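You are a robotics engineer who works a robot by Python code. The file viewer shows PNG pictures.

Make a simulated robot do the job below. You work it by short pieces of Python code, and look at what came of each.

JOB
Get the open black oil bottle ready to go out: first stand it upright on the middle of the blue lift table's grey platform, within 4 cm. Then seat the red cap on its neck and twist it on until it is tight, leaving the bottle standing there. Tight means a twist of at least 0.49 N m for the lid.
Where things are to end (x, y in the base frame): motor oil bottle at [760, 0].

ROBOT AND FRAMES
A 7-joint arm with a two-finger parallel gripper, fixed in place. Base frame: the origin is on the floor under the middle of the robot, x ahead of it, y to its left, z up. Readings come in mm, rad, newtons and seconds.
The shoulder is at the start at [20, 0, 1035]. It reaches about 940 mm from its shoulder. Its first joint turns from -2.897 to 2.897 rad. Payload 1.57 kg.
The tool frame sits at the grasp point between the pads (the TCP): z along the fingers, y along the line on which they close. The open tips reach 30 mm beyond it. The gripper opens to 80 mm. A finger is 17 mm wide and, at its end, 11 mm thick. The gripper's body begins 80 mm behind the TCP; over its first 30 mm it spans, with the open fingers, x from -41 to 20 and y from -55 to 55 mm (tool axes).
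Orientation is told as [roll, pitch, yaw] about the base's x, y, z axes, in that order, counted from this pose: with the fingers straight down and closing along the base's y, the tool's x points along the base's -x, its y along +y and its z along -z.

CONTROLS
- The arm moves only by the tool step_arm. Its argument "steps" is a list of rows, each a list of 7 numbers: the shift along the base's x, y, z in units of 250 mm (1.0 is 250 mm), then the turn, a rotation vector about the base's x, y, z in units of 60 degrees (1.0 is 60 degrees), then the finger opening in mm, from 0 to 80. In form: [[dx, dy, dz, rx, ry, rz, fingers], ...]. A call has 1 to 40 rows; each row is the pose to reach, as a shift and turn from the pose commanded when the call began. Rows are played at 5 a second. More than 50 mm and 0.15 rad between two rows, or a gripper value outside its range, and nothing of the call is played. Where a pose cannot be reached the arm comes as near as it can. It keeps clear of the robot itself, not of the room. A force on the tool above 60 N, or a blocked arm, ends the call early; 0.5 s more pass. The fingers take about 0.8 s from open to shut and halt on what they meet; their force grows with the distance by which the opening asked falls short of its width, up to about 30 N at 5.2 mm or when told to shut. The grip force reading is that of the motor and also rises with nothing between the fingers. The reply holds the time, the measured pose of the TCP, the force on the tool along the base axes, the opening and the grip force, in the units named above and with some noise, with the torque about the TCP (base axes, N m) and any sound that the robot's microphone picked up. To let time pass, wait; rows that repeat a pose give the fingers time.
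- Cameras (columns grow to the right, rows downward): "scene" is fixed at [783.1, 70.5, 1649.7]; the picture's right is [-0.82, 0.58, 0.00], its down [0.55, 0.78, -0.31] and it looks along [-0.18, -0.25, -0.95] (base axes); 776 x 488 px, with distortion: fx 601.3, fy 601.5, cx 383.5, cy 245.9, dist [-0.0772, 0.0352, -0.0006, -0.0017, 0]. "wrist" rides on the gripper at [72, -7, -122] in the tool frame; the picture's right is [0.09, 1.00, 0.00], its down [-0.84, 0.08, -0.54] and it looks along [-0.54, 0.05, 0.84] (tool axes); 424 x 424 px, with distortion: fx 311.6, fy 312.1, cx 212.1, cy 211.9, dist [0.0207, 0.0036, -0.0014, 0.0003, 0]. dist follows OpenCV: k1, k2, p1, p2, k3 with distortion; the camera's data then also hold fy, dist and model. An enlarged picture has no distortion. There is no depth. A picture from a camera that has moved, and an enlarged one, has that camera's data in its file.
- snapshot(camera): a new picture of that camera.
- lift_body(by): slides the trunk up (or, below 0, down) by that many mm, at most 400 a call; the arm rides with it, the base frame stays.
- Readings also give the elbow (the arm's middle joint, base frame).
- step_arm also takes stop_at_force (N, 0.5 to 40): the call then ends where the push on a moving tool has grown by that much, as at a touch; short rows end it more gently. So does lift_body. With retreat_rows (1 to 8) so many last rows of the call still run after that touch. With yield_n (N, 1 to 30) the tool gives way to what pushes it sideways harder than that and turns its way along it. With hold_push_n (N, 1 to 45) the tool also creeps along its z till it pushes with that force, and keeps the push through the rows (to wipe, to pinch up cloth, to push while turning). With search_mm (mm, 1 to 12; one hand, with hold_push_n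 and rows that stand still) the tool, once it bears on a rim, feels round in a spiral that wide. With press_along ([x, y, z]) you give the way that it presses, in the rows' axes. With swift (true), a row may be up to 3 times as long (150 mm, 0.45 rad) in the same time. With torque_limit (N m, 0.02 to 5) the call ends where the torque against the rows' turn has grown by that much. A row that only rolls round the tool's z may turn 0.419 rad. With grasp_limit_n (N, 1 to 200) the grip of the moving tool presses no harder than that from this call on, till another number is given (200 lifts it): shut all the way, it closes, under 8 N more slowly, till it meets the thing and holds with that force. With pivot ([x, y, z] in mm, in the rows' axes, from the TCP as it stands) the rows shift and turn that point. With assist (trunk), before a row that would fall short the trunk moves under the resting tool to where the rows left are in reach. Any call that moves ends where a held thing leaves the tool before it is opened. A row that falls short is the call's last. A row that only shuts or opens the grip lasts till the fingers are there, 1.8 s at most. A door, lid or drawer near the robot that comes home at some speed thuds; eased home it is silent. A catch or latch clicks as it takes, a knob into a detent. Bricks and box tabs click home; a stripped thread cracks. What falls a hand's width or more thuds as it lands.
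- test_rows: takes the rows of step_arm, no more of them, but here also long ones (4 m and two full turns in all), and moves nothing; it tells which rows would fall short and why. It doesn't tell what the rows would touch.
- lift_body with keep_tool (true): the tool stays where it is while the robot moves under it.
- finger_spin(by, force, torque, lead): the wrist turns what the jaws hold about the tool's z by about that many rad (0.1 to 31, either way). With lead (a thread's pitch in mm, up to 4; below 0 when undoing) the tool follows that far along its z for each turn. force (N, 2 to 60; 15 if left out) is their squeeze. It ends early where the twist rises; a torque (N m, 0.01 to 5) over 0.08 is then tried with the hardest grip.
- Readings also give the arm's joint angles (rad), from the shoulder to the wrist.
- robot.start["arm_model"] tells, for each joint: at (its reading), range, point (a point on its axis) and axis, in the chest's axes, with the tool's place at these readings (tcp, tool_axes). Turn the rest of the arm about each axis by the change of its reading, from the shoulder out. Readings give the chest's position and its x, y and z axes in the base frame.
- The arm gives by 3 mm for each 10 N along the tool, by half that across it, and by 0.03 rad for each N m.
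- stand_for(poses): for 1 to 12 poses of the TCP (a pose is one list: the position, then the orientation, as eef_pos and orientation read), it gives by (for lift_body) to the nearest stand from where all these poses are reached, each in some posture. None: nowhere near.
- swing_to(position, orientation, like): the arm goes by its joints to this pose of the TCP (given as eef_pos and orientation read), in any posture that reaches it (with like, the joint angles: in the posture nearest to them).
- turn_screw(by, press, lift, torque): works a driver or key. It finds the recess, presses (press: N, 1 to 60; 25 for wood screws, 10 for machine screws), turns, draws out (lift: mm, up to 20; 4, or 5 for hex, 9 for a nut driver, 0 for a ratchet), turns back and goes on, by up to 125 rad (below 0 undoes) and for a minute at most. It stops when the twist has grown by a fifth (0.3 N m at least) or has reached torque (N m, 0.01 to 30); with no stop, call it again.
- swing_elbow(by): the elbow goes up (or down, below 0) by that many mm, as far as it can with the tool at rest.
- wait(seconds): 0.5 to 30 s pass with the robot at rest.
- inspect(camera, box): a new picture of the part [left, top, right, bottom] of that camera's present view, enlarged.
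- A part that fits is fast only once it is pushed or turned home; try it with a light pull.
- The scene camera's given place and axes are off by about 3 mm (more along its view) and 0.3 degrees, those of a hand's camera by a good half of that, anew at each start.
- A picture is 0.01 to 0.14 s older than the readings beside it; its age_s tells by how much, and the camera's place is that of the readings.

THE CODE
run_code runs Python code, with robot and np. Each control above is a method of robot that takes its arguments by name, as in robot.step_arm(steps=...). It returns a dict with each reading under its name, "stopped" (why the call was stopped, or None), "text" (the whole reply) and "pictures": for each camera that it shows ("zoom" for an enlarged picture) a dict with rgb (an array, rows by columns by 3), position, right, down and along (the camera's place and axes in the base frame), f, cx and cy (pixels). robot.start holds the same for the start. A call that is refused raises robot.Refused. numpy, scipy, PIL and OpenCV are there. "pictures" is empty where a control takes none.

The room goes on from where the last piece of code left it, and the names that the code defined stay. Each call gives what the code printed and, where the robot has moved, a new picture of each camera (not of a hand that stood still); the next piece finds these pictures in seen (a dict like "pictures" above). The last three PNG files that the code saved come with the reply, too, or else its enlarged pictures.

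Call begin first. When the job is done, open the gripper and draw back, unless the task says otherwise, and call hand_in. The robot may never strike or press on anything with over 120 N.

Request:
begin()

```text
The code runs in /workdir/runs/start0.
time_s: 0.0
eef_pos: [281.8, -260.8, 812.6]
orientation: [0.0, 0.0, 0.0]
contact_force: [-0.1, 0.2, 0.1]
wrist_torque: [0.0, 0.0, -0.01]
opening: 80.3
finger_force: 0.0
joint angles: [0.799, 0.463, 0.017, 2.257, -0.019, 0.424, -0.766]
elbow: [152.7, -138.5, 1338.0]
trunk travel left (down, up): [-50.0, 65.0]
chest position: [0.3, -0.0, 1035.3]
chest axes: [[1.0, 0.0, 0.0], [0.0, 1.0, 0.0], [0.0, 0.0, 1.0]]
at 0 s; pictures: scene, wrist
```

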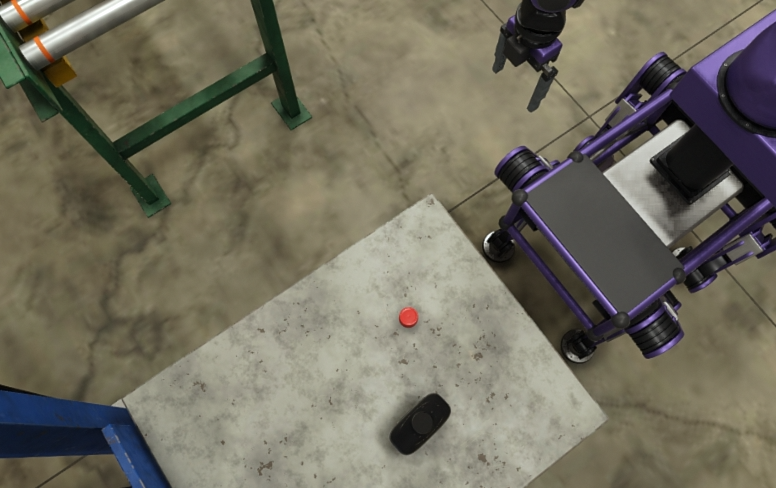

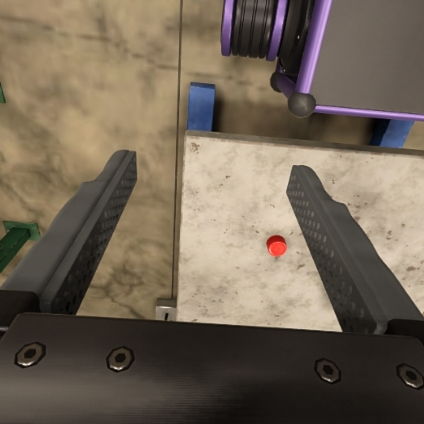

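```python
print({k:(v if k!='pictures' else None) for k,v in robot.start.items()})
for k,p in robot.start['pictures'].items():
    print(k,{a:b for a,b in p.items() if a!='rgb'})
r=robot.inspect(camera='scene',box=[360,370,480,470])
print({a:b for a,b in r['pictures']['zoom'].items() if a!='rgb'})
r2=robot.inspect(camera='scene',box=[368,287,448,347])
```

```text
{'stopped': None, 'text': 'time_s: 0.0\neef_pos: [281.8, -260.8, 812.6]\norientation: [0.0, 0.0, 0.0]\ncontact_force: [-0.1, 0.2, 0.1]\nwrist_torque: [0.0, 0.0, -0.01]\nopening: 80.3\nfinger_force: 0.0\njoint angles: [0.799, 0.463, 0.017, 2.257, -0.019, 0.424, -0.766]\nelbow: [152.7, -138.5, 1338.0]\ntrunk travel left (down, up): [-50.0, 65.0]\nchest position: [0.3, -0.0, 1035.3]\nchest axes: [[1.0, 0.0, 0.0], [0.0, 1.0, 0.0], [0.0, 0.0, 1.0]]', 'time_s': 0.0, 'eef_pos': [281.8, -260.8, 812.6], 'orientation': [0.0, 0.0, 0.0], 'contact_force': [-0.1, 0.2, 0.1], 'wrist_torque': [0.0, 0.0, -0.01], 'opening': 80.3, 'finger_force': 0.0, 'joint angles': [0.799, 0.463, 0.017, 2.257, -0.019, 0.424, -0.766], 'elbow': [152.7, -138.5, 1338.0], 'trunk travel left (down, up)': [-50.0, 65.0], 'chest position': [0.3, -0.0, 1035.3], 'chest axes': [[1.0, 0.0, 0.0], [0.0, 1.0, 0.0], [0.0, 0.0, 1.0]], 'pictures': None, 'arm_model': {'at': [0.79901, 0.46181, 0.01745, 2.25619, -0.01902, 0.42377, -0.76603], 'range': [[-2.86234, 2.86234], [-1.46608, 2.05949], [-2.56563, 2.56563], [0.03491, 2.56563], [-2.86234, 2.86234], [-2.00713, 2.00713], [-3.00197, 3.00197]], 'point': [[20.0, 0.0, -150.0], [20.0, 0.0, 0.0], [53.6, -34.5, 96.7], [154.8, -137.6, 306.3], [211.2, -192.8, 219.0], [281.7, -260.6, 2.0], [281.7, -260.6, -68.0]], 'axis': [[0.0, 0.0, -1.0], [0.7166, 0.6975, 0.0], [0.3108, -0.3193, 0.8953], [0.7056, 0.7085, 0.0078], [0.2964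, -0.2851, -0.9115], [0.6932, 0.7207, 0.0], [0.0, 0.0, -1.0]], 'slides': [False, False, False, False, False, False, False], 'tcp': [281.7, -260.6, -223.0], 'tool_axes': [[-1.0, 0.0, 0.0], [0.0, 1.0, 0.0], [0.0, 0.0, -1.0]]}}
scene {'position': array([ 783.1,   70.5, 1649.7]), 'right': array([-0.8156,  0.5786,  0.    ]), 'down': array([ 0.5504,  0.776 , -0.308 ]), 'along': array([-0.1782, -0.2512, -0.9514]), 'f': 601.3, 'cx': 383.5, 'cy': 245.9, 'fy': 601.5, 'dist': array([-0.0772,  0.0352, -0.0006, -0.0017,  0.    ]), 'model': 'radial', 'age_s': 0.062}
wrist {'position': array([ 208.5, -267.7,  933.7]), 'right': array([-9.120e-02,  9.959e-01,  5.000e-04]), 'down': array([0.8368, 0.0764, 0.5422]), 'along': array([ 0.5399,  0.0498, -0.8403]), 'f': 311.6, 'cx': 212.1, 'cy': 211.9, 'fy': 312.1, 'dist': array([ 0.0207,  0.0036, -0.0014,  0.0003,  0.    ]), 'model': 'radial', 'age_s': 0.043}
{'position': array([ 783.1,   70.5, 1649.7]), 'right': array([-0.8156,  0.5786,  0.    ]), 'down': array([ 0.5504,  0.776 , -0.308 ]), 'along': array([-0.1782, -0.2512, -0.9514]), 'f': 2858.5, 'cx': 211.2, 'cy': -592.0, 'age_s': 0.062}
at 0 s; pictures: 002_zoom.png, 003_zoom.png
```

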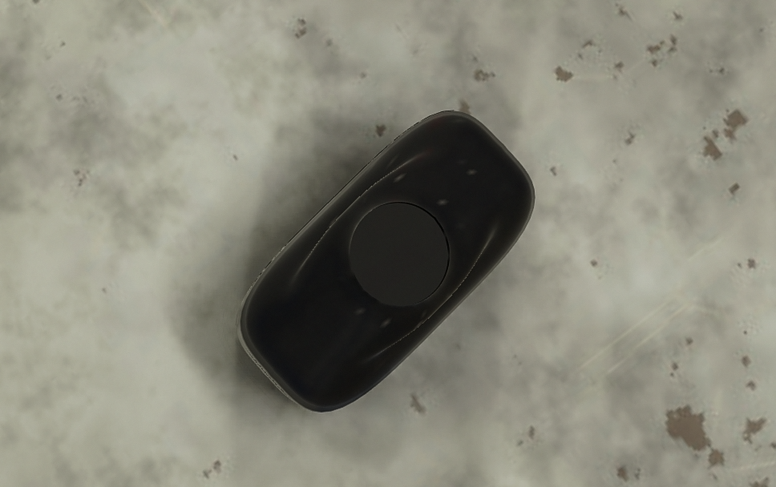

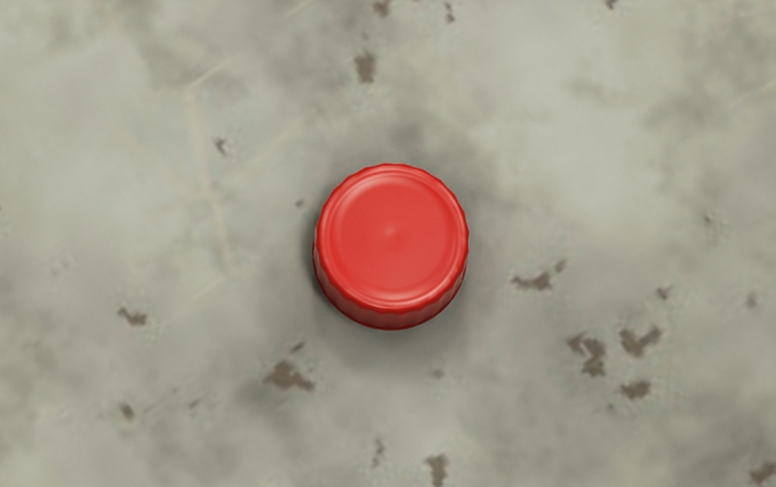

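```python
import cv2
from PIL import Image
from scipy.spatial.transform import Rotation as Rot
np.set_printoptions(precision=3,suppress=True)
def ray(p,u,v):
    K=np.array([[p['f'],0,p['cx']],[0,p.get('fy',p['f']),p['cy']],[0,0,1.]])
    d=p.get('dist',None)
    d=np.zeros(5) if d is None else np.array(d,float)
    x,y=cv2.undistortPointsIter(np.array([[[u,v]]],float),K,d,None,None,(3,50,1e-9))[0,0]
    w=x*np.array(p['right'])+y*np.array(p['down'])+np.array(p['along'])
    return np.array(p['position'],float),w/np.linalg.norm(w)
def onz(p,u,v,z):
    o,w=ray(p,u,v); return o+w*(z-o[2])/w[2]
def tri(*rays):
    A=np.zeros((3,3));b=np.zeros(3)
    for o,w in rays:
        M=np.eye(3)-np.outer(w,w);A+=M;b+=M@o
    X=np.linalg.solve(A,b)
    return X,[float(np.linalg.norm(np.cross(X-o,w))) for o,w in rays]
def proj(p,X):
    X=np.atleast_2d(np.array(X,float))-np.array(p['position'])
    c=np.stack([X@p['right'],X@p['down'],X@p['along']],1)
    K=np.array([[p['f'],0,p['cx']],[0,p.get('fy',p['f']),p['cy']],[0,0,1.]])
    d=p.get('dist',None); d=np.zeros(5) if d is None else np.array(d,float)
    return cv2.projectPoints(c,np.zeros(3),np.zeros(3),K,d)[0][:,0]
S=robot.start['pictures']['scene'];W=robot.start['pictures']['wrist']
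print('cap',tri(ray(S,408.5,316),ray(W,276.5,244)))
X,e=tri(ray(S,432,194.5),ray(W,186,130));print('corner',X,e)
for uv in [(432,194.5),(607,419),(123,400),(421,423),(408,317)]:
    print(uv,onz(S,*uv,X[2]))
print(proj(S,[760,0,X[2]]))
Image.fromarray(S['rgb']).resize((1552,976),Image.LANCZOS).save('s.png')
Image.fromarray(W['rgb']).resize((1272,1272),Image.LANCZOS).save('w.png')
```

```text
cap (array([599.954, -98.202, 428.062]), [0.2339986260337524, 0.23399862603381366])
corner [ 388.405 -296.835  395.618] [0.1542061356018057, 0.1542061356019717]
(432, 194.5) [ 388.36  -296.684  395.618]
(607, 419) [390.88  305.654 395.618]
(123, 400) [1177.204 -298.484  395.618]
(421, 423) [703.387  89.095 395.618]
(408, 317) [ 597.321 -101.775  395.618]
[[372.624 402.867]]
at 0 s; pictures: s.png, w.png
```

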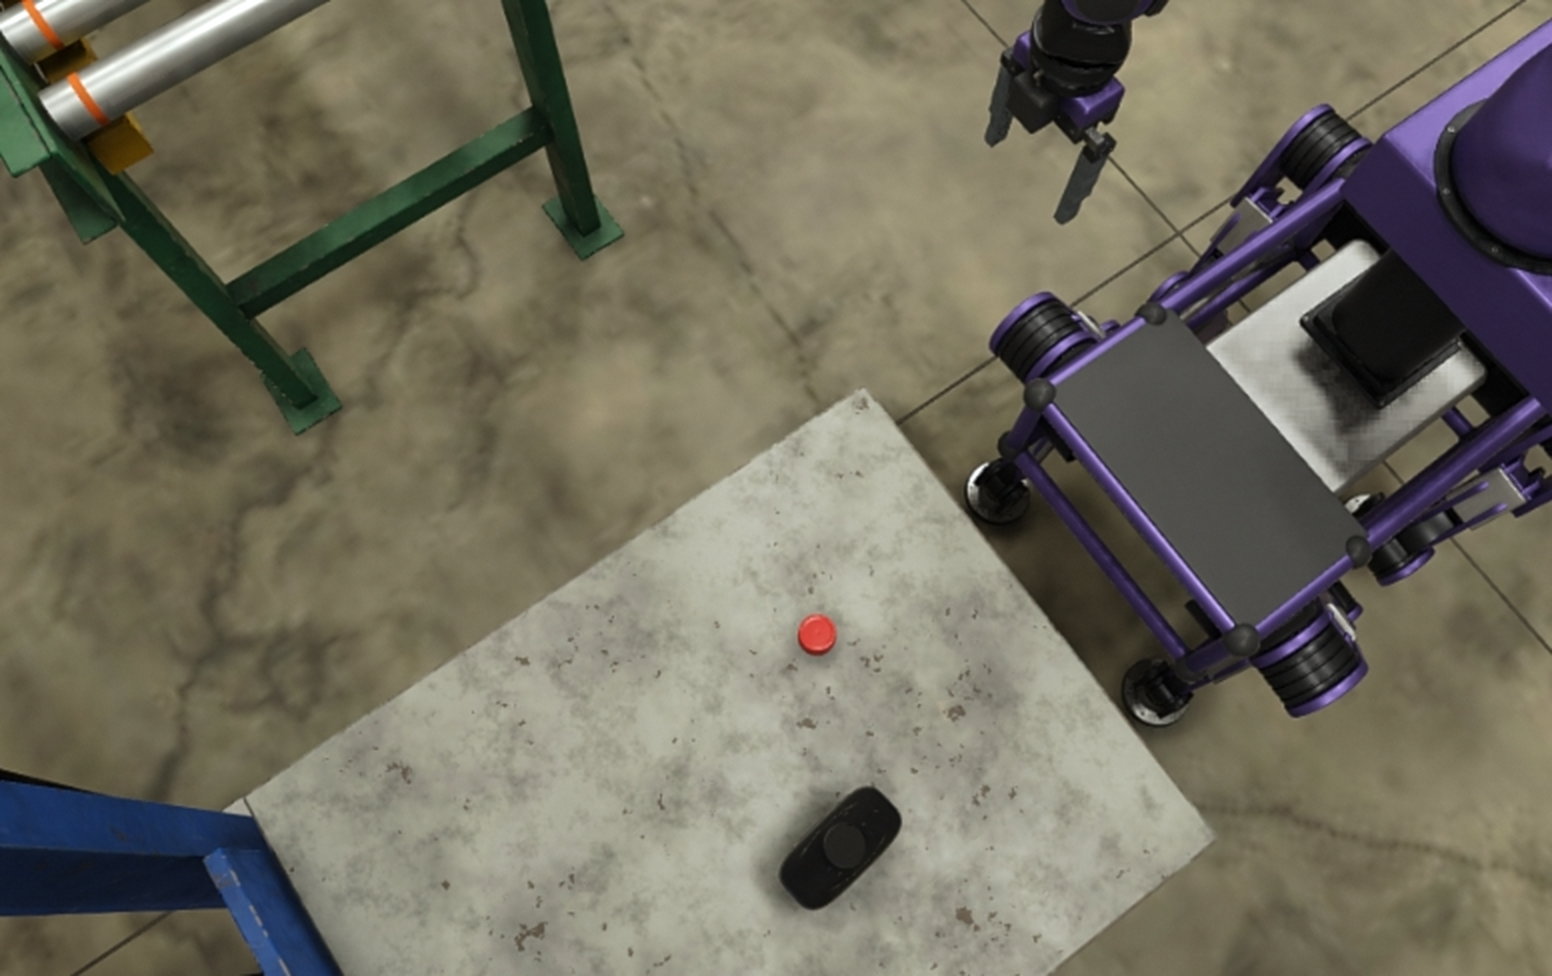

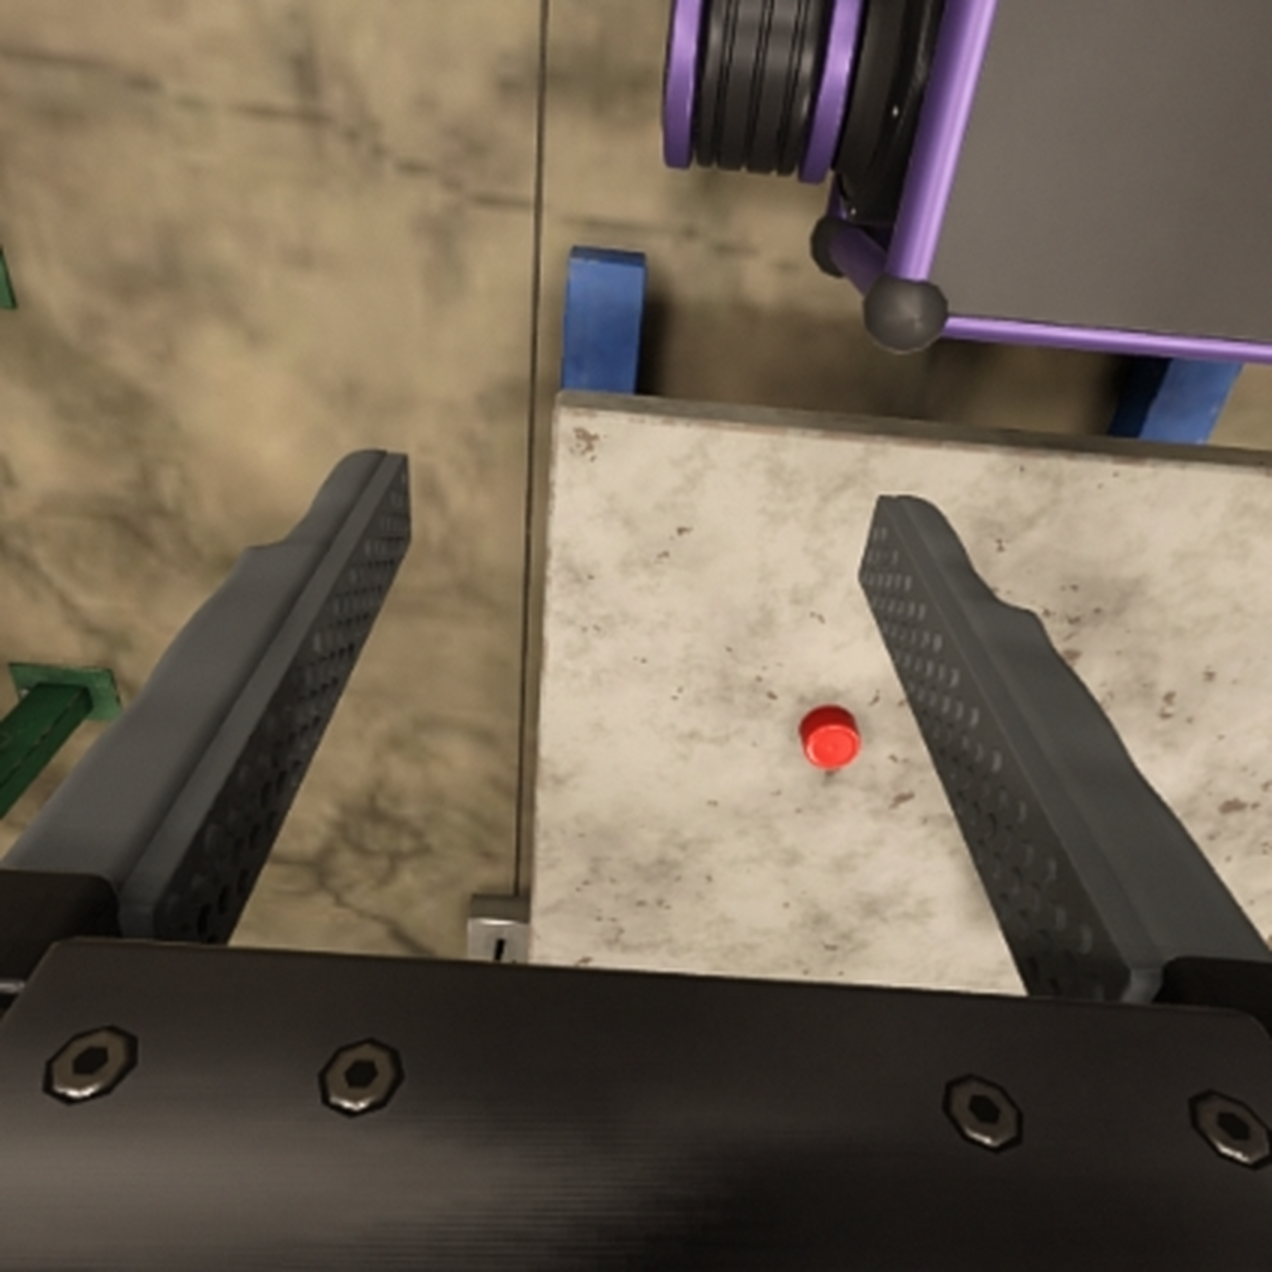

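```python
R0=np.diag([-1.,1,-1])
def Rof(o): return Rot.from_euler('xyz',o)
class St: pass
st=St(); st.p=np.array(robot.start['eef_pos']); st.R=Rof(robot.start['orientation']); st.g=80; st.last=robot.start
def show(r):
    print({k:r.get(k) for k in ['time_s','eef_pos','orientation','contact_force','wrist_torque','opening','finger_force','stopped']})
def sync(r):
    st.p=np.array(r['eef_pos'],float); st.R=Rof(r['orientation']); st.last=r
def rows_to(p=None,o=None,g=None,mm=30,rad=0.1,hold=0,n=None):
    p=st.p if p is None else np.array(p,float)
    R=st.R if o is None else (o if isinstance(o,Rot) else Rof(o))
    g=st.g if g is None else g
    d=p-st.p; rv=(R*st.R.inv()).as_rotvec()
    if n is None: n=int(max(1,np.ceil(np.linalg.norm(d)/mm),np.ceil(np.linalg.norm(rv)/rad)))
    rows=[list(d*(i/n)/250)+list(rv*(i/n)/(np.pi/3))+[g] for i in range(1,n+1)]
    rows+= [rows[-1]]*hold
    return [[float(x) for x in r] for r in rows],p,R,g
def go(p=None,o=None,g=None,mm=30,rad=0.1,hold=0,n=None,quiet=False,**kw):
    rows,p,R,g=rows_to(p,o,g,mm,rad,hold,n)
    r=robot.step_arm(steps=rows,**kw)
    st.g=g; st.last=r
    if r['stopped'] or 'hold_push_n' in kw or 'yield_n' in kw: sync(r)
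    else: st.p=p; st.R=R
    if not quiet: show(r)
    return r
def test(p=None,o=None):
    rows,_,_,_=rows_to(p,o,n=1)
    print(robot.test_rows(steps=rows)['text'])
print(robot.stand_for(poses=[[760,0,640,0,0,0],[715,87,600,0,0,0],[600,-98,430,0,0,0],[760,0,700,0,0,0]])['text'])
test([540,60,780])
r=go([540,60,780])
print(r['text'])
```

```text
by: None
every row is in reach
{'time_s': 3.3, 'eef_pos': [539.4, 60.1, 780.2], 'orientation': [-0.002, 0.002, 0.0], 'contact_force': [0.2, 0.0, 0.5], 'wrist_torque': [-0.02, -0.01, 0.01], 'opening': 80.3, 'finger_force': 0.1, 'stopped': None}
time_s: 3.3
eef_pos: [539.4, 60.1, 780.2]
orientation: [-0.002, 0.002, 0.0]
contact_force: [0.2, 0.0, 0.5]
wrist_torque: [-0.02, -0.01, 0.01]
opening: 80.3
finger_force: 0.1
joint angles: [-0.134, 0.798, -0.023, 1.689, 0.024, 0.656, 0.099]
elbow: [300.9, 36.7, 1262.6]
joints allow a turn about the tool's z of: [3.665, -3.84]
trunk travel left (down, up): [-50.0, 65.0]
chest position: [0.3, -0.0, 1035.3]
chest axes: [[1.0, 0.0, 0.0001], [0.0, 1.0, 0.0001], [-0.0001, -0.0001, 1.0]]
at 3 s; pictures: scene, wrist
```

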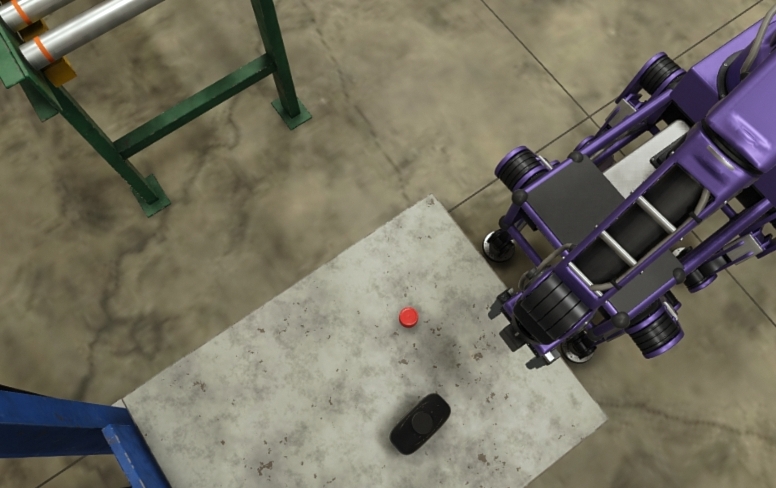

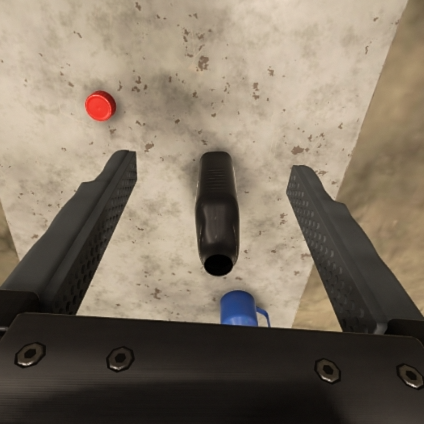

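```python
W1=seen['wrist']
z=robot.inspect(camera='wrist',box=[120,135,320,335])['pictures']['zoom']; Z1=z
print({a:b for a,b in z.items() if a!='rgb'},z['rgb'].shape)
print('neck',tri(ray(S,422,422),ray(W1,219,264.5)))
print('cap',tri(ray(S,408.5,316),ray(W1,99,106.5),ray(W,276.5,247)))
for pz in [[760,0,640,0,0,0],[715,87,600,0,0,0],[600,-98,430,0,0,0],[760,0,700,0,0,0],[760,0,600,0,0,0],[600,-98,440,0,0,0]]:
    print(pz,robot.stand_for(poses=[pz])['text'])
test([600,-98,430]);test([760,0,640]);test([760,0,700]);test([760,0,590])
```

```text
{'position': array([467.3,  55.2, 901.7]), 'right': array([-0.091,  0.996, -0.002]), 'down': array([0.837, 0.077, 0.542]), 'along': array([ 0.539,  0.048, -0.841]), 'f': 662.1, 'cx': 195.3, 'cy': 162.9, 'age_s': 0.036} (424, 424, 3)
neck (array([715.818,  85.418, 627.239]), [0.0885001503395604, 0.08850015033948325])
cap (array([601.002, -98.414, 435.582]), [1.0446377258553172, 0.8239382527237629, 0.8464281889766558])
[760, 0, 640, 0, 0, 0] by: None
[715, 87, 600, 0, 0, 0] by: None
[600, -98, 430, 0, 0, 0] by: None
[760, 0, 700, 0, 0, 0] by: None
[760, 0, 600, 0, 0, 0] by: None
[600, -98, 440, 0, 0, 0] by: None
every row is in reach
would fall short: row 1 (row 1: the arm is stretched; short by 50.0 mm and 0.0 rad; no clear posture reaches the last pose from here; it does with the tool turned by [0.0, -0.524, 0.0] rad about the base axes; with assist the robot looks for a place from which the rows are in reach)
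would fall short: row 1 (row 1: the arm is stretched; short by 37.0 mm and 0.0 rad; no clear posture reaches the last pose from here; it does with the tool turned by [0.0, -0.524, 0.0] rad about the base axes; with assist the robot looks for a place from which the rows are in reach)
would fall short: row 1 (row 1: the arm is stretched; short by 66.0 mm and 0.0 rad; no clear posture reaches the last pose from here; with assist the robot looks for a place from which the rows are in reach)
at 3 s; pictures: scene, wrist, 008_zoom.png
```

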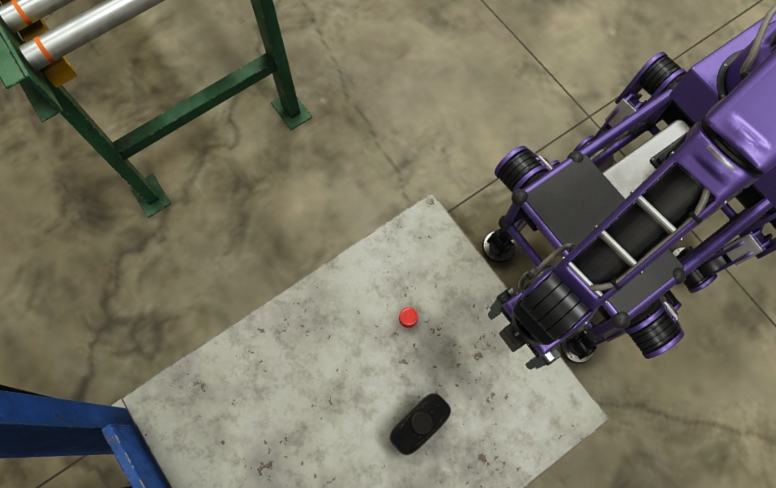

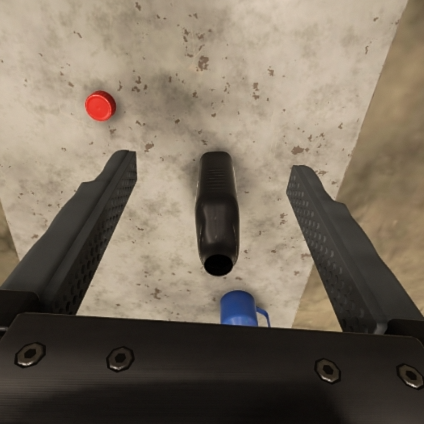

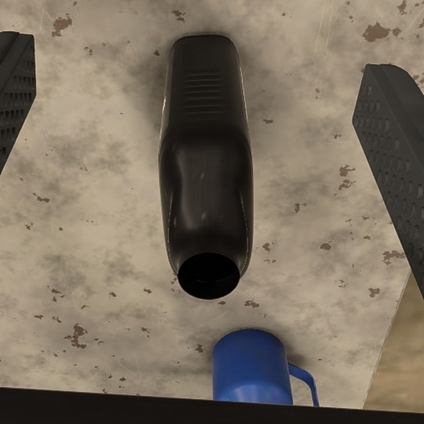

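```python
r=robot.lift_body(by=-50,keep_tool=True); print(r['text']); sync(r)
for x in [720,725,730,740]:
    print(x); test([x,0,645],[0,0,0])
for a in [-1.2,-0.8,0,0.8,1.2]:
    print(a); test([740,0,640],[0,-0.45,a])
test([640,-110,680],[0,-0.45,1.1])
```

```text
time_s: 4.7
eef_pos: [540.0, 60.6, 780.4]
orientation: [0.0, 0.0, 0.0]
contact_force: [0.0, 0.2, 0.6]
wrist_torque: [0.04, -0.01, -0.01]
opening: 80.3
finger_force: 0.1
joint angles: [-0.138, 0.702, -0.03, 1.695, 0.028, 0.745, 0.096]
elbow: [277.0, 33.2, 1238.5]
trunk travel left (down, up): [0.0, 115.0]
chest position: [-0.2, 0.6, 986.6]
chest axes: [[1.0, 0.0, 0.0], [0.0, 1.0, 0.0], [0.0, 0.0, 1.0]]
720
every row is in reach
725
every row is in reach
730
would fall short: row 1 (row 1: the arm is stretched; short by 7.0 mm and 0.0 rad; no clear posture reaches the last pose from here; it does with the tool turned by [0.0, -0.262, 0.0] rad about the base axes; with assist the robot looks for a place from which the rows are in reach)
740
would fall short: row 1 (row 1: the arm is stretched; short by 18.0 mm and 0.0 rad; no clear posture reaches the last pose from here; it does with the tool turned by [0.367, -0.367, 0.0] rad about the base axes; with assist the robot looks for a place from which the rows are in reach)
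-1.2
every row is in reach
-0.8
every row is in reach
0
every row is in reach
0.8
every row is in reach
1.2
every row is in reach
every row is in reach
at 5 s; pictures: scene, wrist
```

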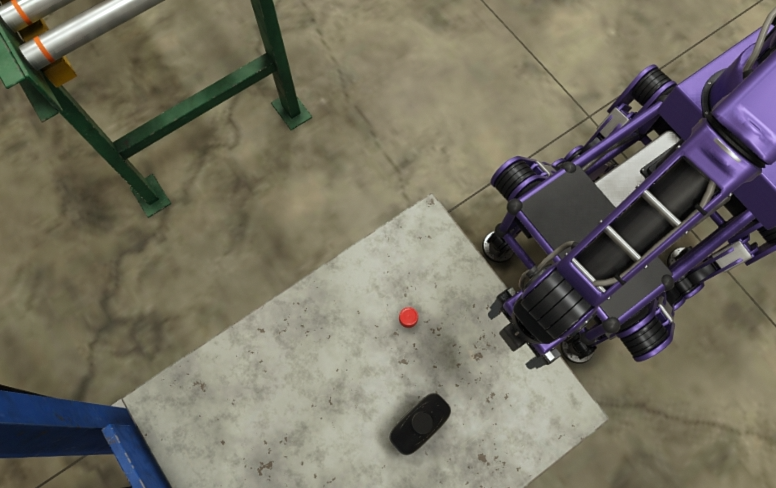

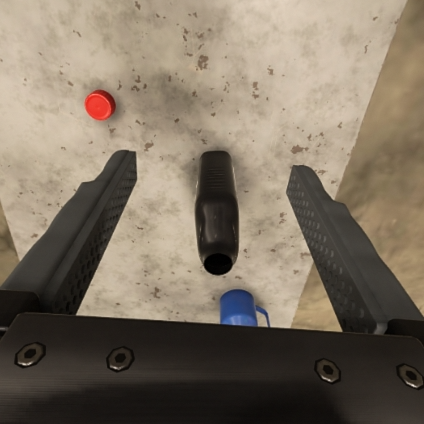

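```python
r=go([660,-60,690],[0,-0.5,1.2],hold=2); print(r['text'])
W2=r['pictures']['wrist']
z=robot.inspect(camera='wrist',box=[90,60,340,310])['pictures']['zoom']; Z2=z
```

```text
{'time_s': 7.7, 'eef_pos': [659.4, -59.4, 687.2], 'orientation': [-0.001, -0.498, 1.201], 'contact_force': [0.3, 0.8, 0.5], 'wrist_torque': [-0.02, 0.03, 0.04], 'opening': 80.3, 'finger_force': 0.1, 'stopped': None}
time_s: 7.7
eef_pos: [659.4, -59.4, 687.2]
orientation: [-0.001, -0.498, 1.201]
contact_force: [0.3, 0.8, 0.5]
mean force: [0.11, 0.02, -0.01]
wrist_torque: [-0.02, 0.03, 0.04]
opening: 80.3
finger_force: 0.1
joint angles: [0.595, 1.251, 0.632, 1.183, -0.136, 0.782, -1.475]
elbow: [321.5, -177.8, 1071.6]
joints allow a turn about the tool's z of: [5.061, -1.92]
trunk travel left (down, up): [0.0, 115.0]
chest position: [-0.2, 0.6, 986.6]
chest axes: [[1.0, 0.0, 0.0], [0.0, 1.0, 0.0], [0.0, 0.0, 1.0]]
Traceback (most recent call last):
  File "code6", line 2, in <module>
    W2=r['pictures']['wrist']
       ~~~~~~~~~~~~~^^^^^^^^^
KeyError: 'wrist'
at 8 s; pictures: scene, wrist
```

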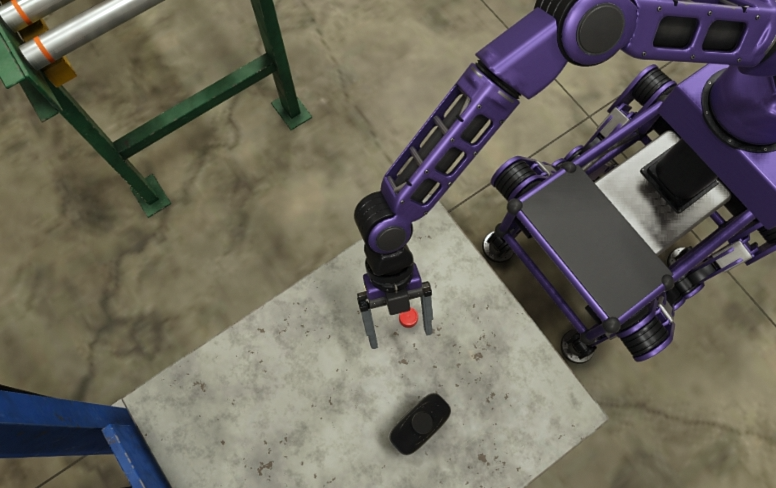

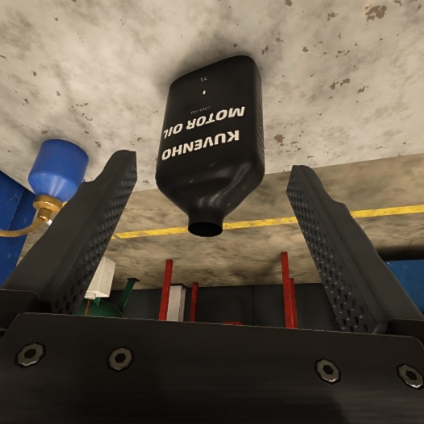

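```python
W2=seen['wrist']
Z2=robot.inspect(camera='wrist',box=[110,45,310,245])['pictures']['zoom']
Z3=robot.inspect(camera='wrist',box=[165,175,245,255])['pictures']['zoom']
def big(p,name,s=2,gamma=0.6,flip=False):
    a=(255*(p['rgb']/255.)**gamma).astype(np.uint8)
    im=Image.fromarray(a).resize((a.shape[1]*s,a.shape[0]*s),Image.BICUBIC); im.save(name)
big(Z2,'a.png');big(Z3,'b.png')
```

```text
at 8 s; pictures: a.png, b.png
```

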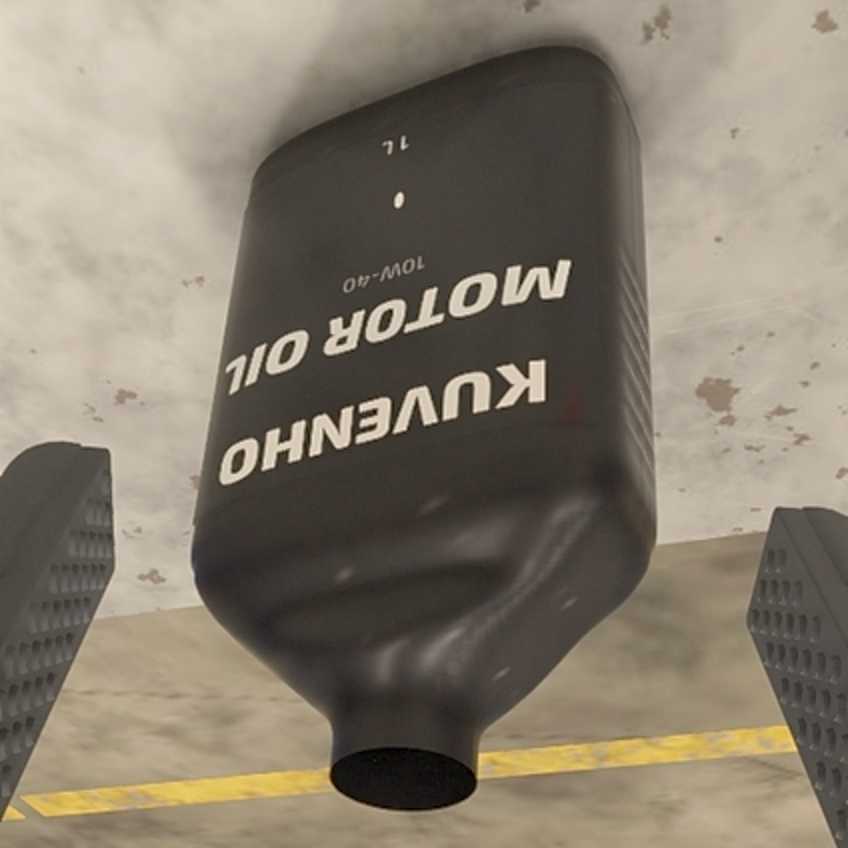

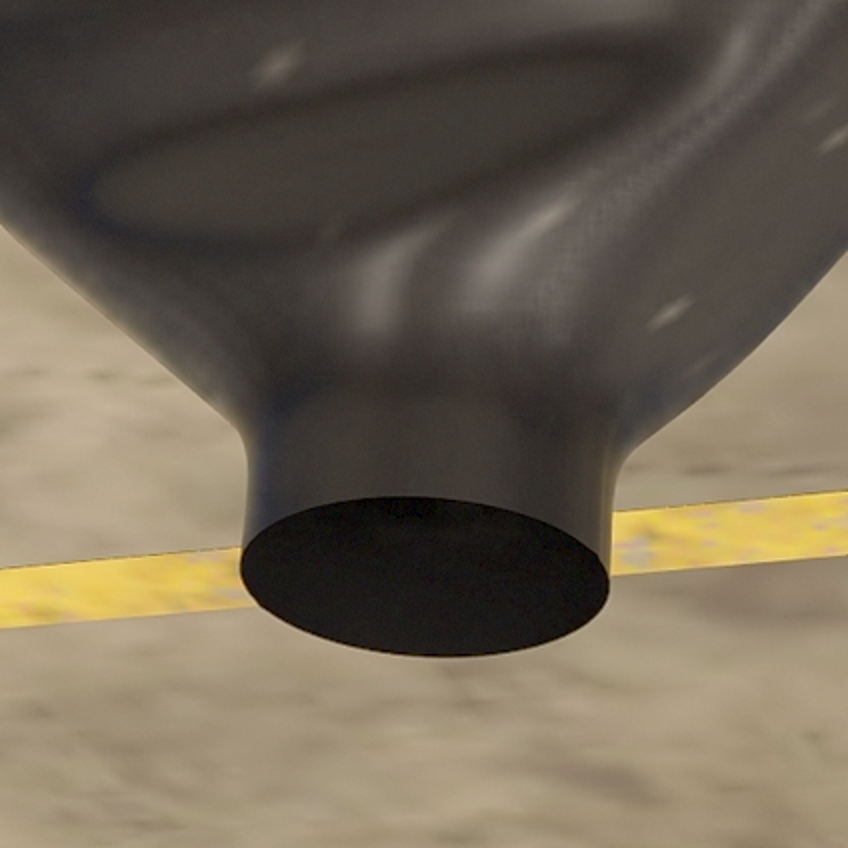

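```python
ZS=robot.inspect(camera='scene',box=[360,370,480,470])['pictures']['zoom']
ZC=robot.inspect(camera='scene',box=[368,287,448,347])['pictures']['zoom']
N,e=tri(ray(Z3,212.5,288),ray(Z1,209,276),ray(ZS,399,254)); print(N,e)
print(tri(ray(Z3,212.5,288),ray(Z1,209,276)))
print('neck d',369/2/Z3['f']*((N-Z3['position'])@Z3['along']), 101/ZS['f']*((N-ZS['position'])@ZS['along']))
# silhouette on the plane through the axis
yaw=np.radians(10.5); n=np.array([-np.sin(yaw),np.cos(yaw),0]); t=np.array([np.cos(yaw),np.sin(yaw),0])
def onpl(p,u,v,off=0):
    o,w=ray(p,u,v); X=o+w*((N+off*n-o)@n)/(w@n); return np.array([(X-N)@t,X[2]])
print('neck base',onpl(Z3,124,222),onpl(Z3,312,227))
for uv in [(410,97),(400,200),(300,455),(420,475),(545,360)]: print(uv,onpl(Z2,uv[0]/2,uv[1]/2,-27))
for uv in [(455,110),(535,190),(320,411),(240,330),(345,205),(460,310)]: print(uv,onz(ZS,*uv,560))
for z in [400,410,415]: print(onz(Z2,205,48,z),onz(Z1,204,35,z))
C=onz(ZC,391,238,433);print('cap',C,155/ZC['f']*((C-ZC['position'])@ZC['along']))
# platform height from paint chips
print(tri(ray(ZS,686,427),ray(Z2,716/2,392/2)), tri(ray(ZS,686,427),ray(Z1,375,32)))
```

```text
[714.094  86.027 629.532] [2.187373657763927, 1.3520394162539677, 1.7028147100057478]
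(array([712.   ,  84.505, 631.137]), [1.0525641674789752, 1.0525641674790693])
neck d 34.27207200609964 34.59067384542535
neck base [ 18.321 611.9  ] [-22.578 621.063]
(410, 97) [ -6.036 424.987]
(400, 200) [ -5.554 467.497]
(300, 455) [ 17.711 548.25 ]
(420, 475) [-17.341 565.858]
(545, 360) [-48.787 542.337]
(455, 110) [663.638  58.533 560.   ]
(535, 190) [656.823  98.522 560.   ]
(320, 411) [766.523 114.838 560.   ]
(240, 330) [773.883  75.608 560.   ]
(345, 205) [717.005  62.353 560.   ]
(460, 310) [704.63  116.254 560.   ]
[719.882  75.464 400.   ] [667.166  79.545 400.   ]
[717.12   68.501 410.   ] [663.182  79.06  410.   ]
[715.739  65.02  415.   ] [661.19   78.817 415.   ]
cap [601.303 -97.151 433.   ] 39.31814446921838
(array([644.295, 212.178, 416.287]), [2.2962200021079333, 2.2962200021078214]) (array([646.626, 211.378, 414.439]), [0.6389917390239346, 0.6389917390240445])
at 8 s; pictures: 036_zoom.png, 037_zoom.png
```

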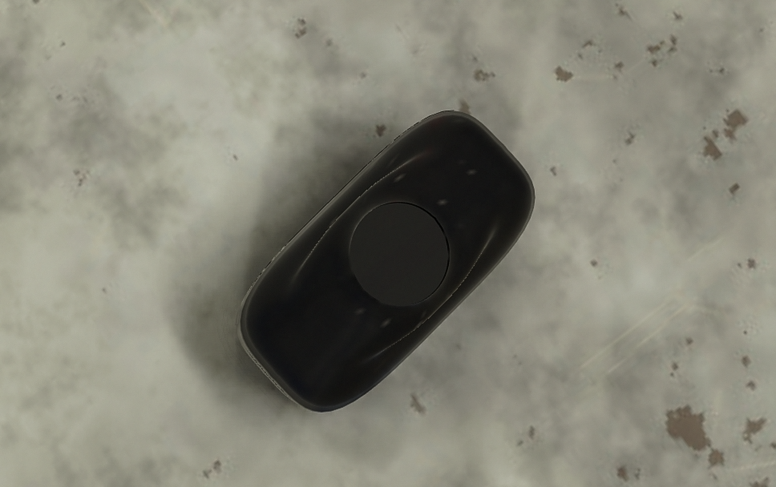

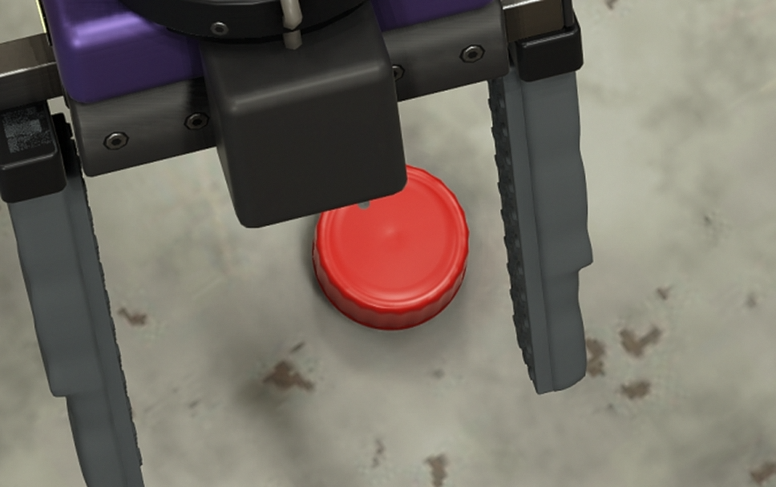

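```python
g=cv2.cvtColor(ZS['rgb'],cv2.COLOR_RGB2GRAY); m=(g<50).astype(np.uint8)
m=cv2.morphologyEx(m,cv2.MORPH_CLOSE,np.ones((7,7),np.uint8))
c=max(cv2.findContours(m,cv2.RETR_EXTERNAL,cv2.CHAIN_APPROX_NONE)[0],key=cv2.contourArea)[:,0]
P=np.array([onz(ZS,u,v,555)[:2] for u,v in c],np.float32)
print(cv2.minAreaRect(P))
M=cv2.moments(P); print('axis',np.degrees(0.5*np.arctan2(2*M['mu11'],M['mu20']-M['mu02'])),M['m10']/M['m00'],M['m01']/M['m00'])
byaw=0.5*np.arctan2(2*M['mu11'],M['mu20']-M['mu02'])
def axes(o):
    R=(o if isinstance(o,Rot) else Rof(o)).as_matrix()@R0; return R
oB=[0,-0.9,byaw]; zt=axes(oB)[:,2]
G=np.array([713,85,550.])
go([590,30,710],[0,-0.7,0.5])
r=go(G-125*zt,oB,hold=2); print(r['text'])
```

```text
((715.568603515625, 86.07965087890625), (117.6937026977539, 58.05937957763672), 8.272154808044434)
axis 8.110901022004528 715.7434594329644 86.60817868077815
{'time_s': 9.7, 'eef_pos': [589.6, 29.1, 708.3], 'orientation': [-0.002, -0.7, 0.501], 'contact_force': [-0.2, 0.4, 0.1], 'wrist_torque': [0.01, -0.02, 0.0], 'opening': 80.3, 'finger_force': 0.1, 'stopped': None}
{'time_s': 11.3, 'eef_pos': [615.2, 71.2, 630.8], 'orientation': [0.006, -0.9, 0.135], 'contact_force': [1.0, 0.0, -0.4], 'wrist_torque': [0.0, -0.01, 0.01], 'opening': 80.3, 'finger_force': 0.0, 'stopped': None}
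time_s: 11.3
eef_pos: [615.2, 71.2, 630.8]
orientation: [0.006, -0.9, 0.135]
contact_force: [1.0, 0.0, -0.4]
mean force: [0.46, -0.17, 0.2]
wrist_torque: [0.0, -0.01, 0.01]
opening: 80.3
finger_force: 0.0
joint angles: [0.51, 1.337, 0.705, 1.887, 0.173, -0.806, -0.909]
elbow: [344.2, -151.9, 1040.4]
joints allow a turn about the tool's z of: [4.887, -4.887]
trunk travel left (down, up): [0.0, 115.0]
chest position: [-0.2, -1.2, 984.0]
chest axes: [[1.0, 0.0, 0.0], [0.0, 1.0, 0.0], [0.0, 0.0, 1.0]]
at 11 s; pictures: scene, wrist
```

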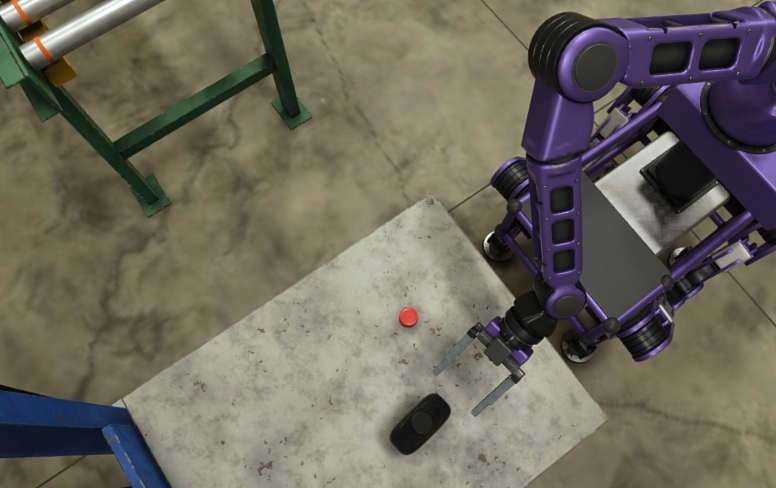

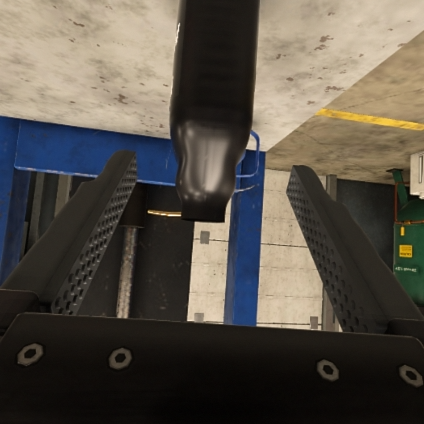

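```python
W3=seen['wrist']
Z4=robot.inspect(camera='wrist',box=[163,160,243,240])['pictures']['zoom']; big(Z4,'a.png')
print({a:b for a,b in Z4.items() if a!='rgb'})
print(proj(Z4,[[712,84.5,631],[715.7,86.6,629.5]])*2)
r=go(G-60*zt,oB,mm=15,hold=2,stop_at_force=6)
```

```text
{'position': array([478.2,  45.3, 648.8]), 'right': array([-0.194,  0.978, -0.07 ]), 'down': array([0.085, 0.088, 0.993]), 'along': array([ 0.977,  0.187, -0.1  ]), 'f': 1652.6, 'cx': 260.1, 'cy': 274.6, 'age_s': 0.027}
[[439.525 626.286]
 [460.621 611.408]]
{'time_s': 14.5, 'eef_pos': [665.5, 79.1, 586.6], 'orientation': [0.003, -0.899, 0.138], 'contact_force': [0.4, 0.5, 0.1], 'wrist_torque': [-0.05, 0.01, 0.02], 'opening': 80.3, 'finger_force': 0.0, 'stopped': None}
at 15 s; pictures: scene, wrist, a.png
```

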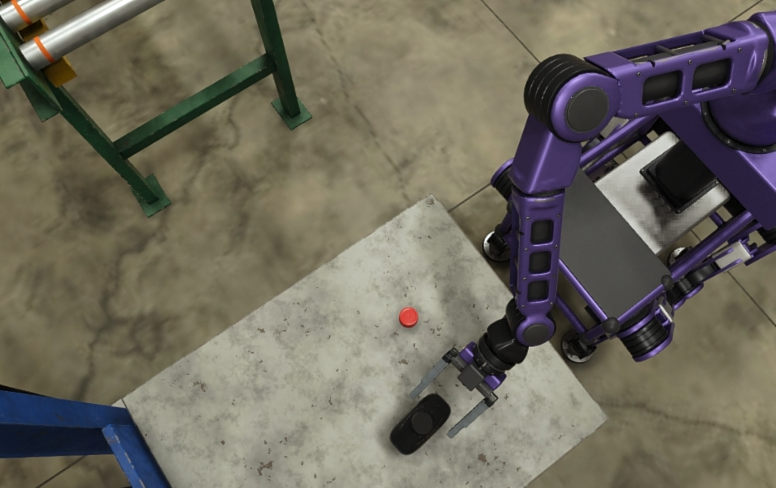

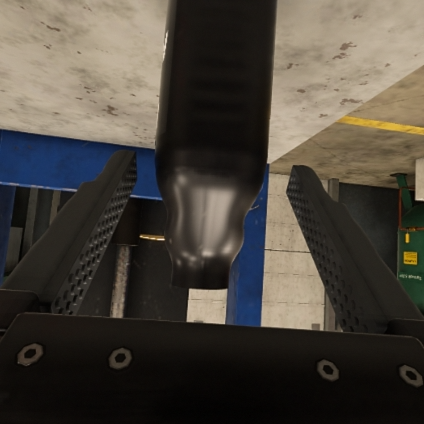

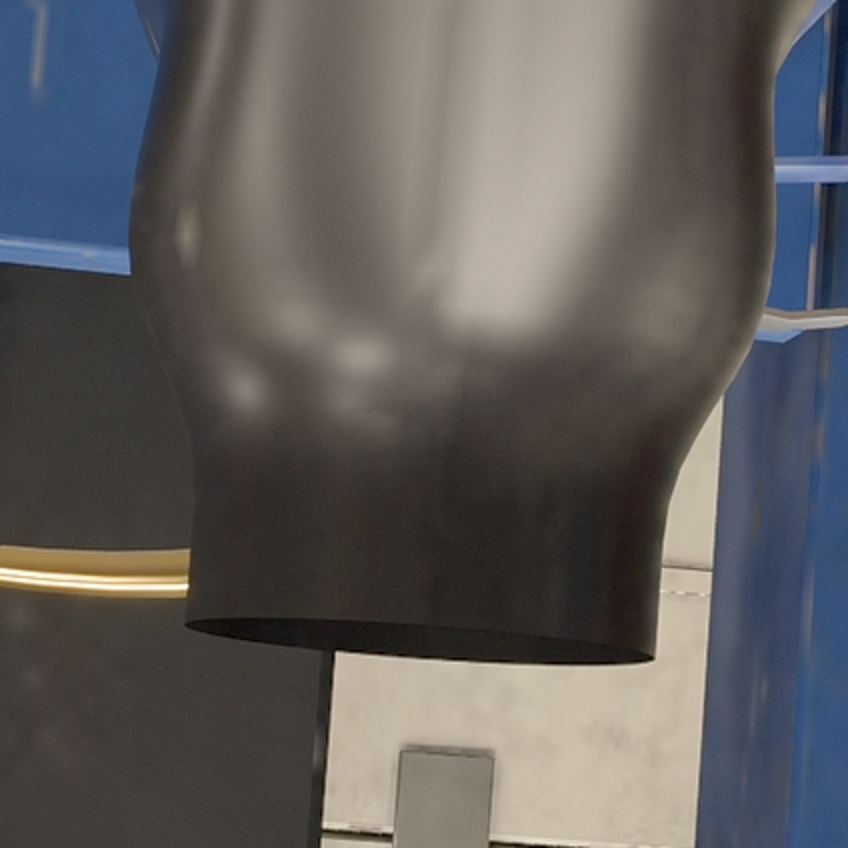

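```python
N,e=tri(ray(Z3,212.5,288),ray(Z1,209,276),ray(Z4,210,320.5)); print(N,e)
G=np.array([712.5,84,548.])
r=go(G,oB,mm=15,hold=2,stop_at_force=6)
```

```text
[711.601  83.71  631.868] [1.2197235549046404, 1.1787230772093389, 0.6793313516069305]
{'time_s': 17.5, 'eef_pos': [712.3, 83.6, 547.1], 'orientation': [0.003, -0.899, 0.138], 'contact_force': [-0.1, 0.2, 0.2], 'wrist_torque': [0.01, -0.02, -0.04], 'opening': 80.3, 'finger_force': 0.1, 'stopped': None}
at 18 s; pictures: scene, wrist
```

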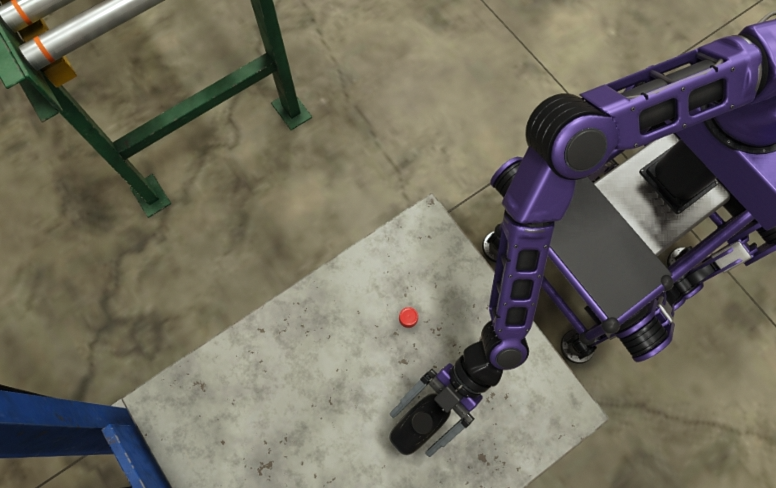

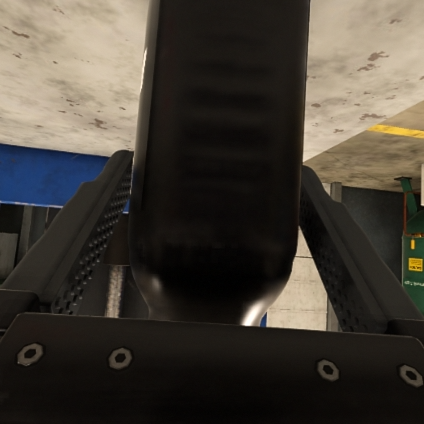

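```python
go(g=66,hold=1)
go(g=0,hold=4,grasp_limit_n=12)
r=go(g=0,hold=4,grasp_limit_n=200)
Gz=r['eef_pos'][2]
r=go(st.p+[0,0,20],mm=5,hold=3); print(r['text'])
```

```text
{'time_s': 18.3, 'eef_pos': [712.3, 83.6, 547.1], 'orientation': [0.003, -0.899, 0.138], 'contact_force': [0.4, -0.1, -1.2], 'wrist_torque': [0.02, 0.0, 0.01], 'opening': 66.2, 'finger_force': 0.0, 'stopped': None}
{'time_s': 20.1, 'eef_pos': [712.2, 83.7, 547.3], 'orientation': [0.0, -0.9, 0.14], 'contact_force': [1.5, -1.1, -0.1], 'wrist_torque': [-0.06, -0.01, 0.03], 'opening': 57.5, 'finger_force': 12.1, 'stopped': None}
{'time_s': 21.2, 'eef_pos': [712.3, 83.6, 547.3], 'orientation': [0.0, -0.9, 0.139], 'contact_force': [0.0, -0.1, -0.4], 'wrist_torque': [0.05, 0.01, -0.01], 'opening': 57.4, 'finger_force': 29.7, 'stopped': None}
{'time_s': 23.2, 'eef_pos': [711.1, 84.9, 566.4], 'orientation': [-0.006, -0.901, 0.143], 'contact_force': [0.6, 1.1, -0.1], 'wrist_torque': [-0.01, 0.01, 0.01], 'opening': 57.4, 'finger_force': 30.2, 'stopped': None}
time_s: 23.2
eef_pos: [711.1, 84.9, 566.4]
orientation: [-0.006, -0.901, 0.143]
contact_force: [0.6, 1.1, -0.1]
mean force: [-0.2, 0.35, 0.23]
wrist_torque: [-0.01, 0.01, 0.01]
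opening: 57.4
finger_force: 30.2
joint angles: [0.347, 1.538, 0.674, 1.395, 0.215, -0.578, -0.972]
elbow: [367.3, -101.6, 967.9]
joints allow a turn about the tool's z of: [4.887, -4.887]
trunk travel left (down, up): [0.0, 115.0]
chest position: [-0.7, -0.3, 983.4]
chest axes: [[1.0, 0.0, 0.0], [0.0, 1.0, 0.0], [0.0, 0.0, 1.0]]
at 23 s; pictures: scene, wrist
```

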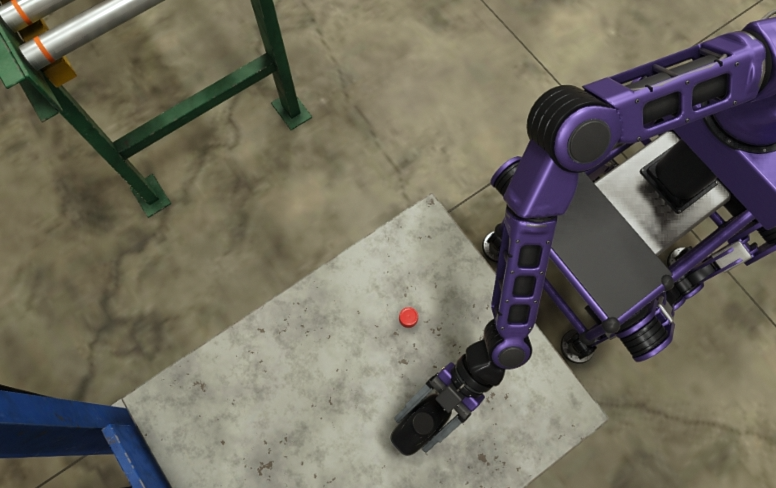

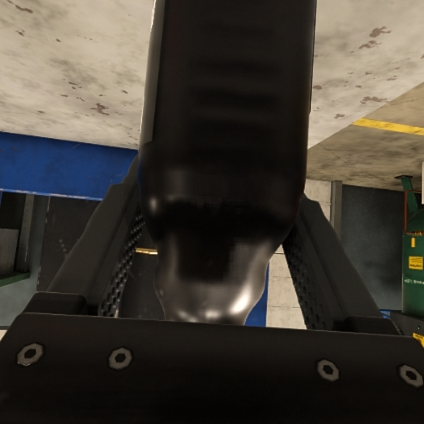

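```python
W5=seen['wrist']
r=robot.wait(seconds=1.5); print(r['text'])
ZS2=robot.inspect(camera='scene',box=[360,370,480,470])['pictures']['zoom']
big(ZS2,'a.png',s=1); big(robot.snapshot(camera='wrist')['pictures']['wrist'],'b.png',gamma=0.5)
import os; print(sorted(os.listdir('.')))
```

```text
time_s: 24.7
eef_pos: [711.1, 84.8, 566.4]
orientation: [-0.003, -0.9, 0.142]
contact_force: [0.2, 0.9, 0.1]
mean force: [-0.01, 0.48, 0.04]
wrist_torque: [0.01, -0.01, 0.0]
opening: 57.4
finger_force: 30.2
joint angles: [0.349, 1.538, 0.674, 1.395, 0.213, -0.578, -0.97]
elbow: [367.3, -101.6, 967.9]
trunk travel left (down, up): [0.0, 115.0]
chest position: [-0.7, -0.3, 983.4]
chest axes: [[1.0, 0.0, 0.0], [0.0, 1.0, 0.0], [0.0, 0.0, 1.0]]
['.link', '.mark', '.new', '.shown', 'a.png', 'b.png', 'now.json', 'pics', 'printed.txt', 's.png', 'w.png']
at 25 s; pictures: scene, wrist, a.png, b.png
```

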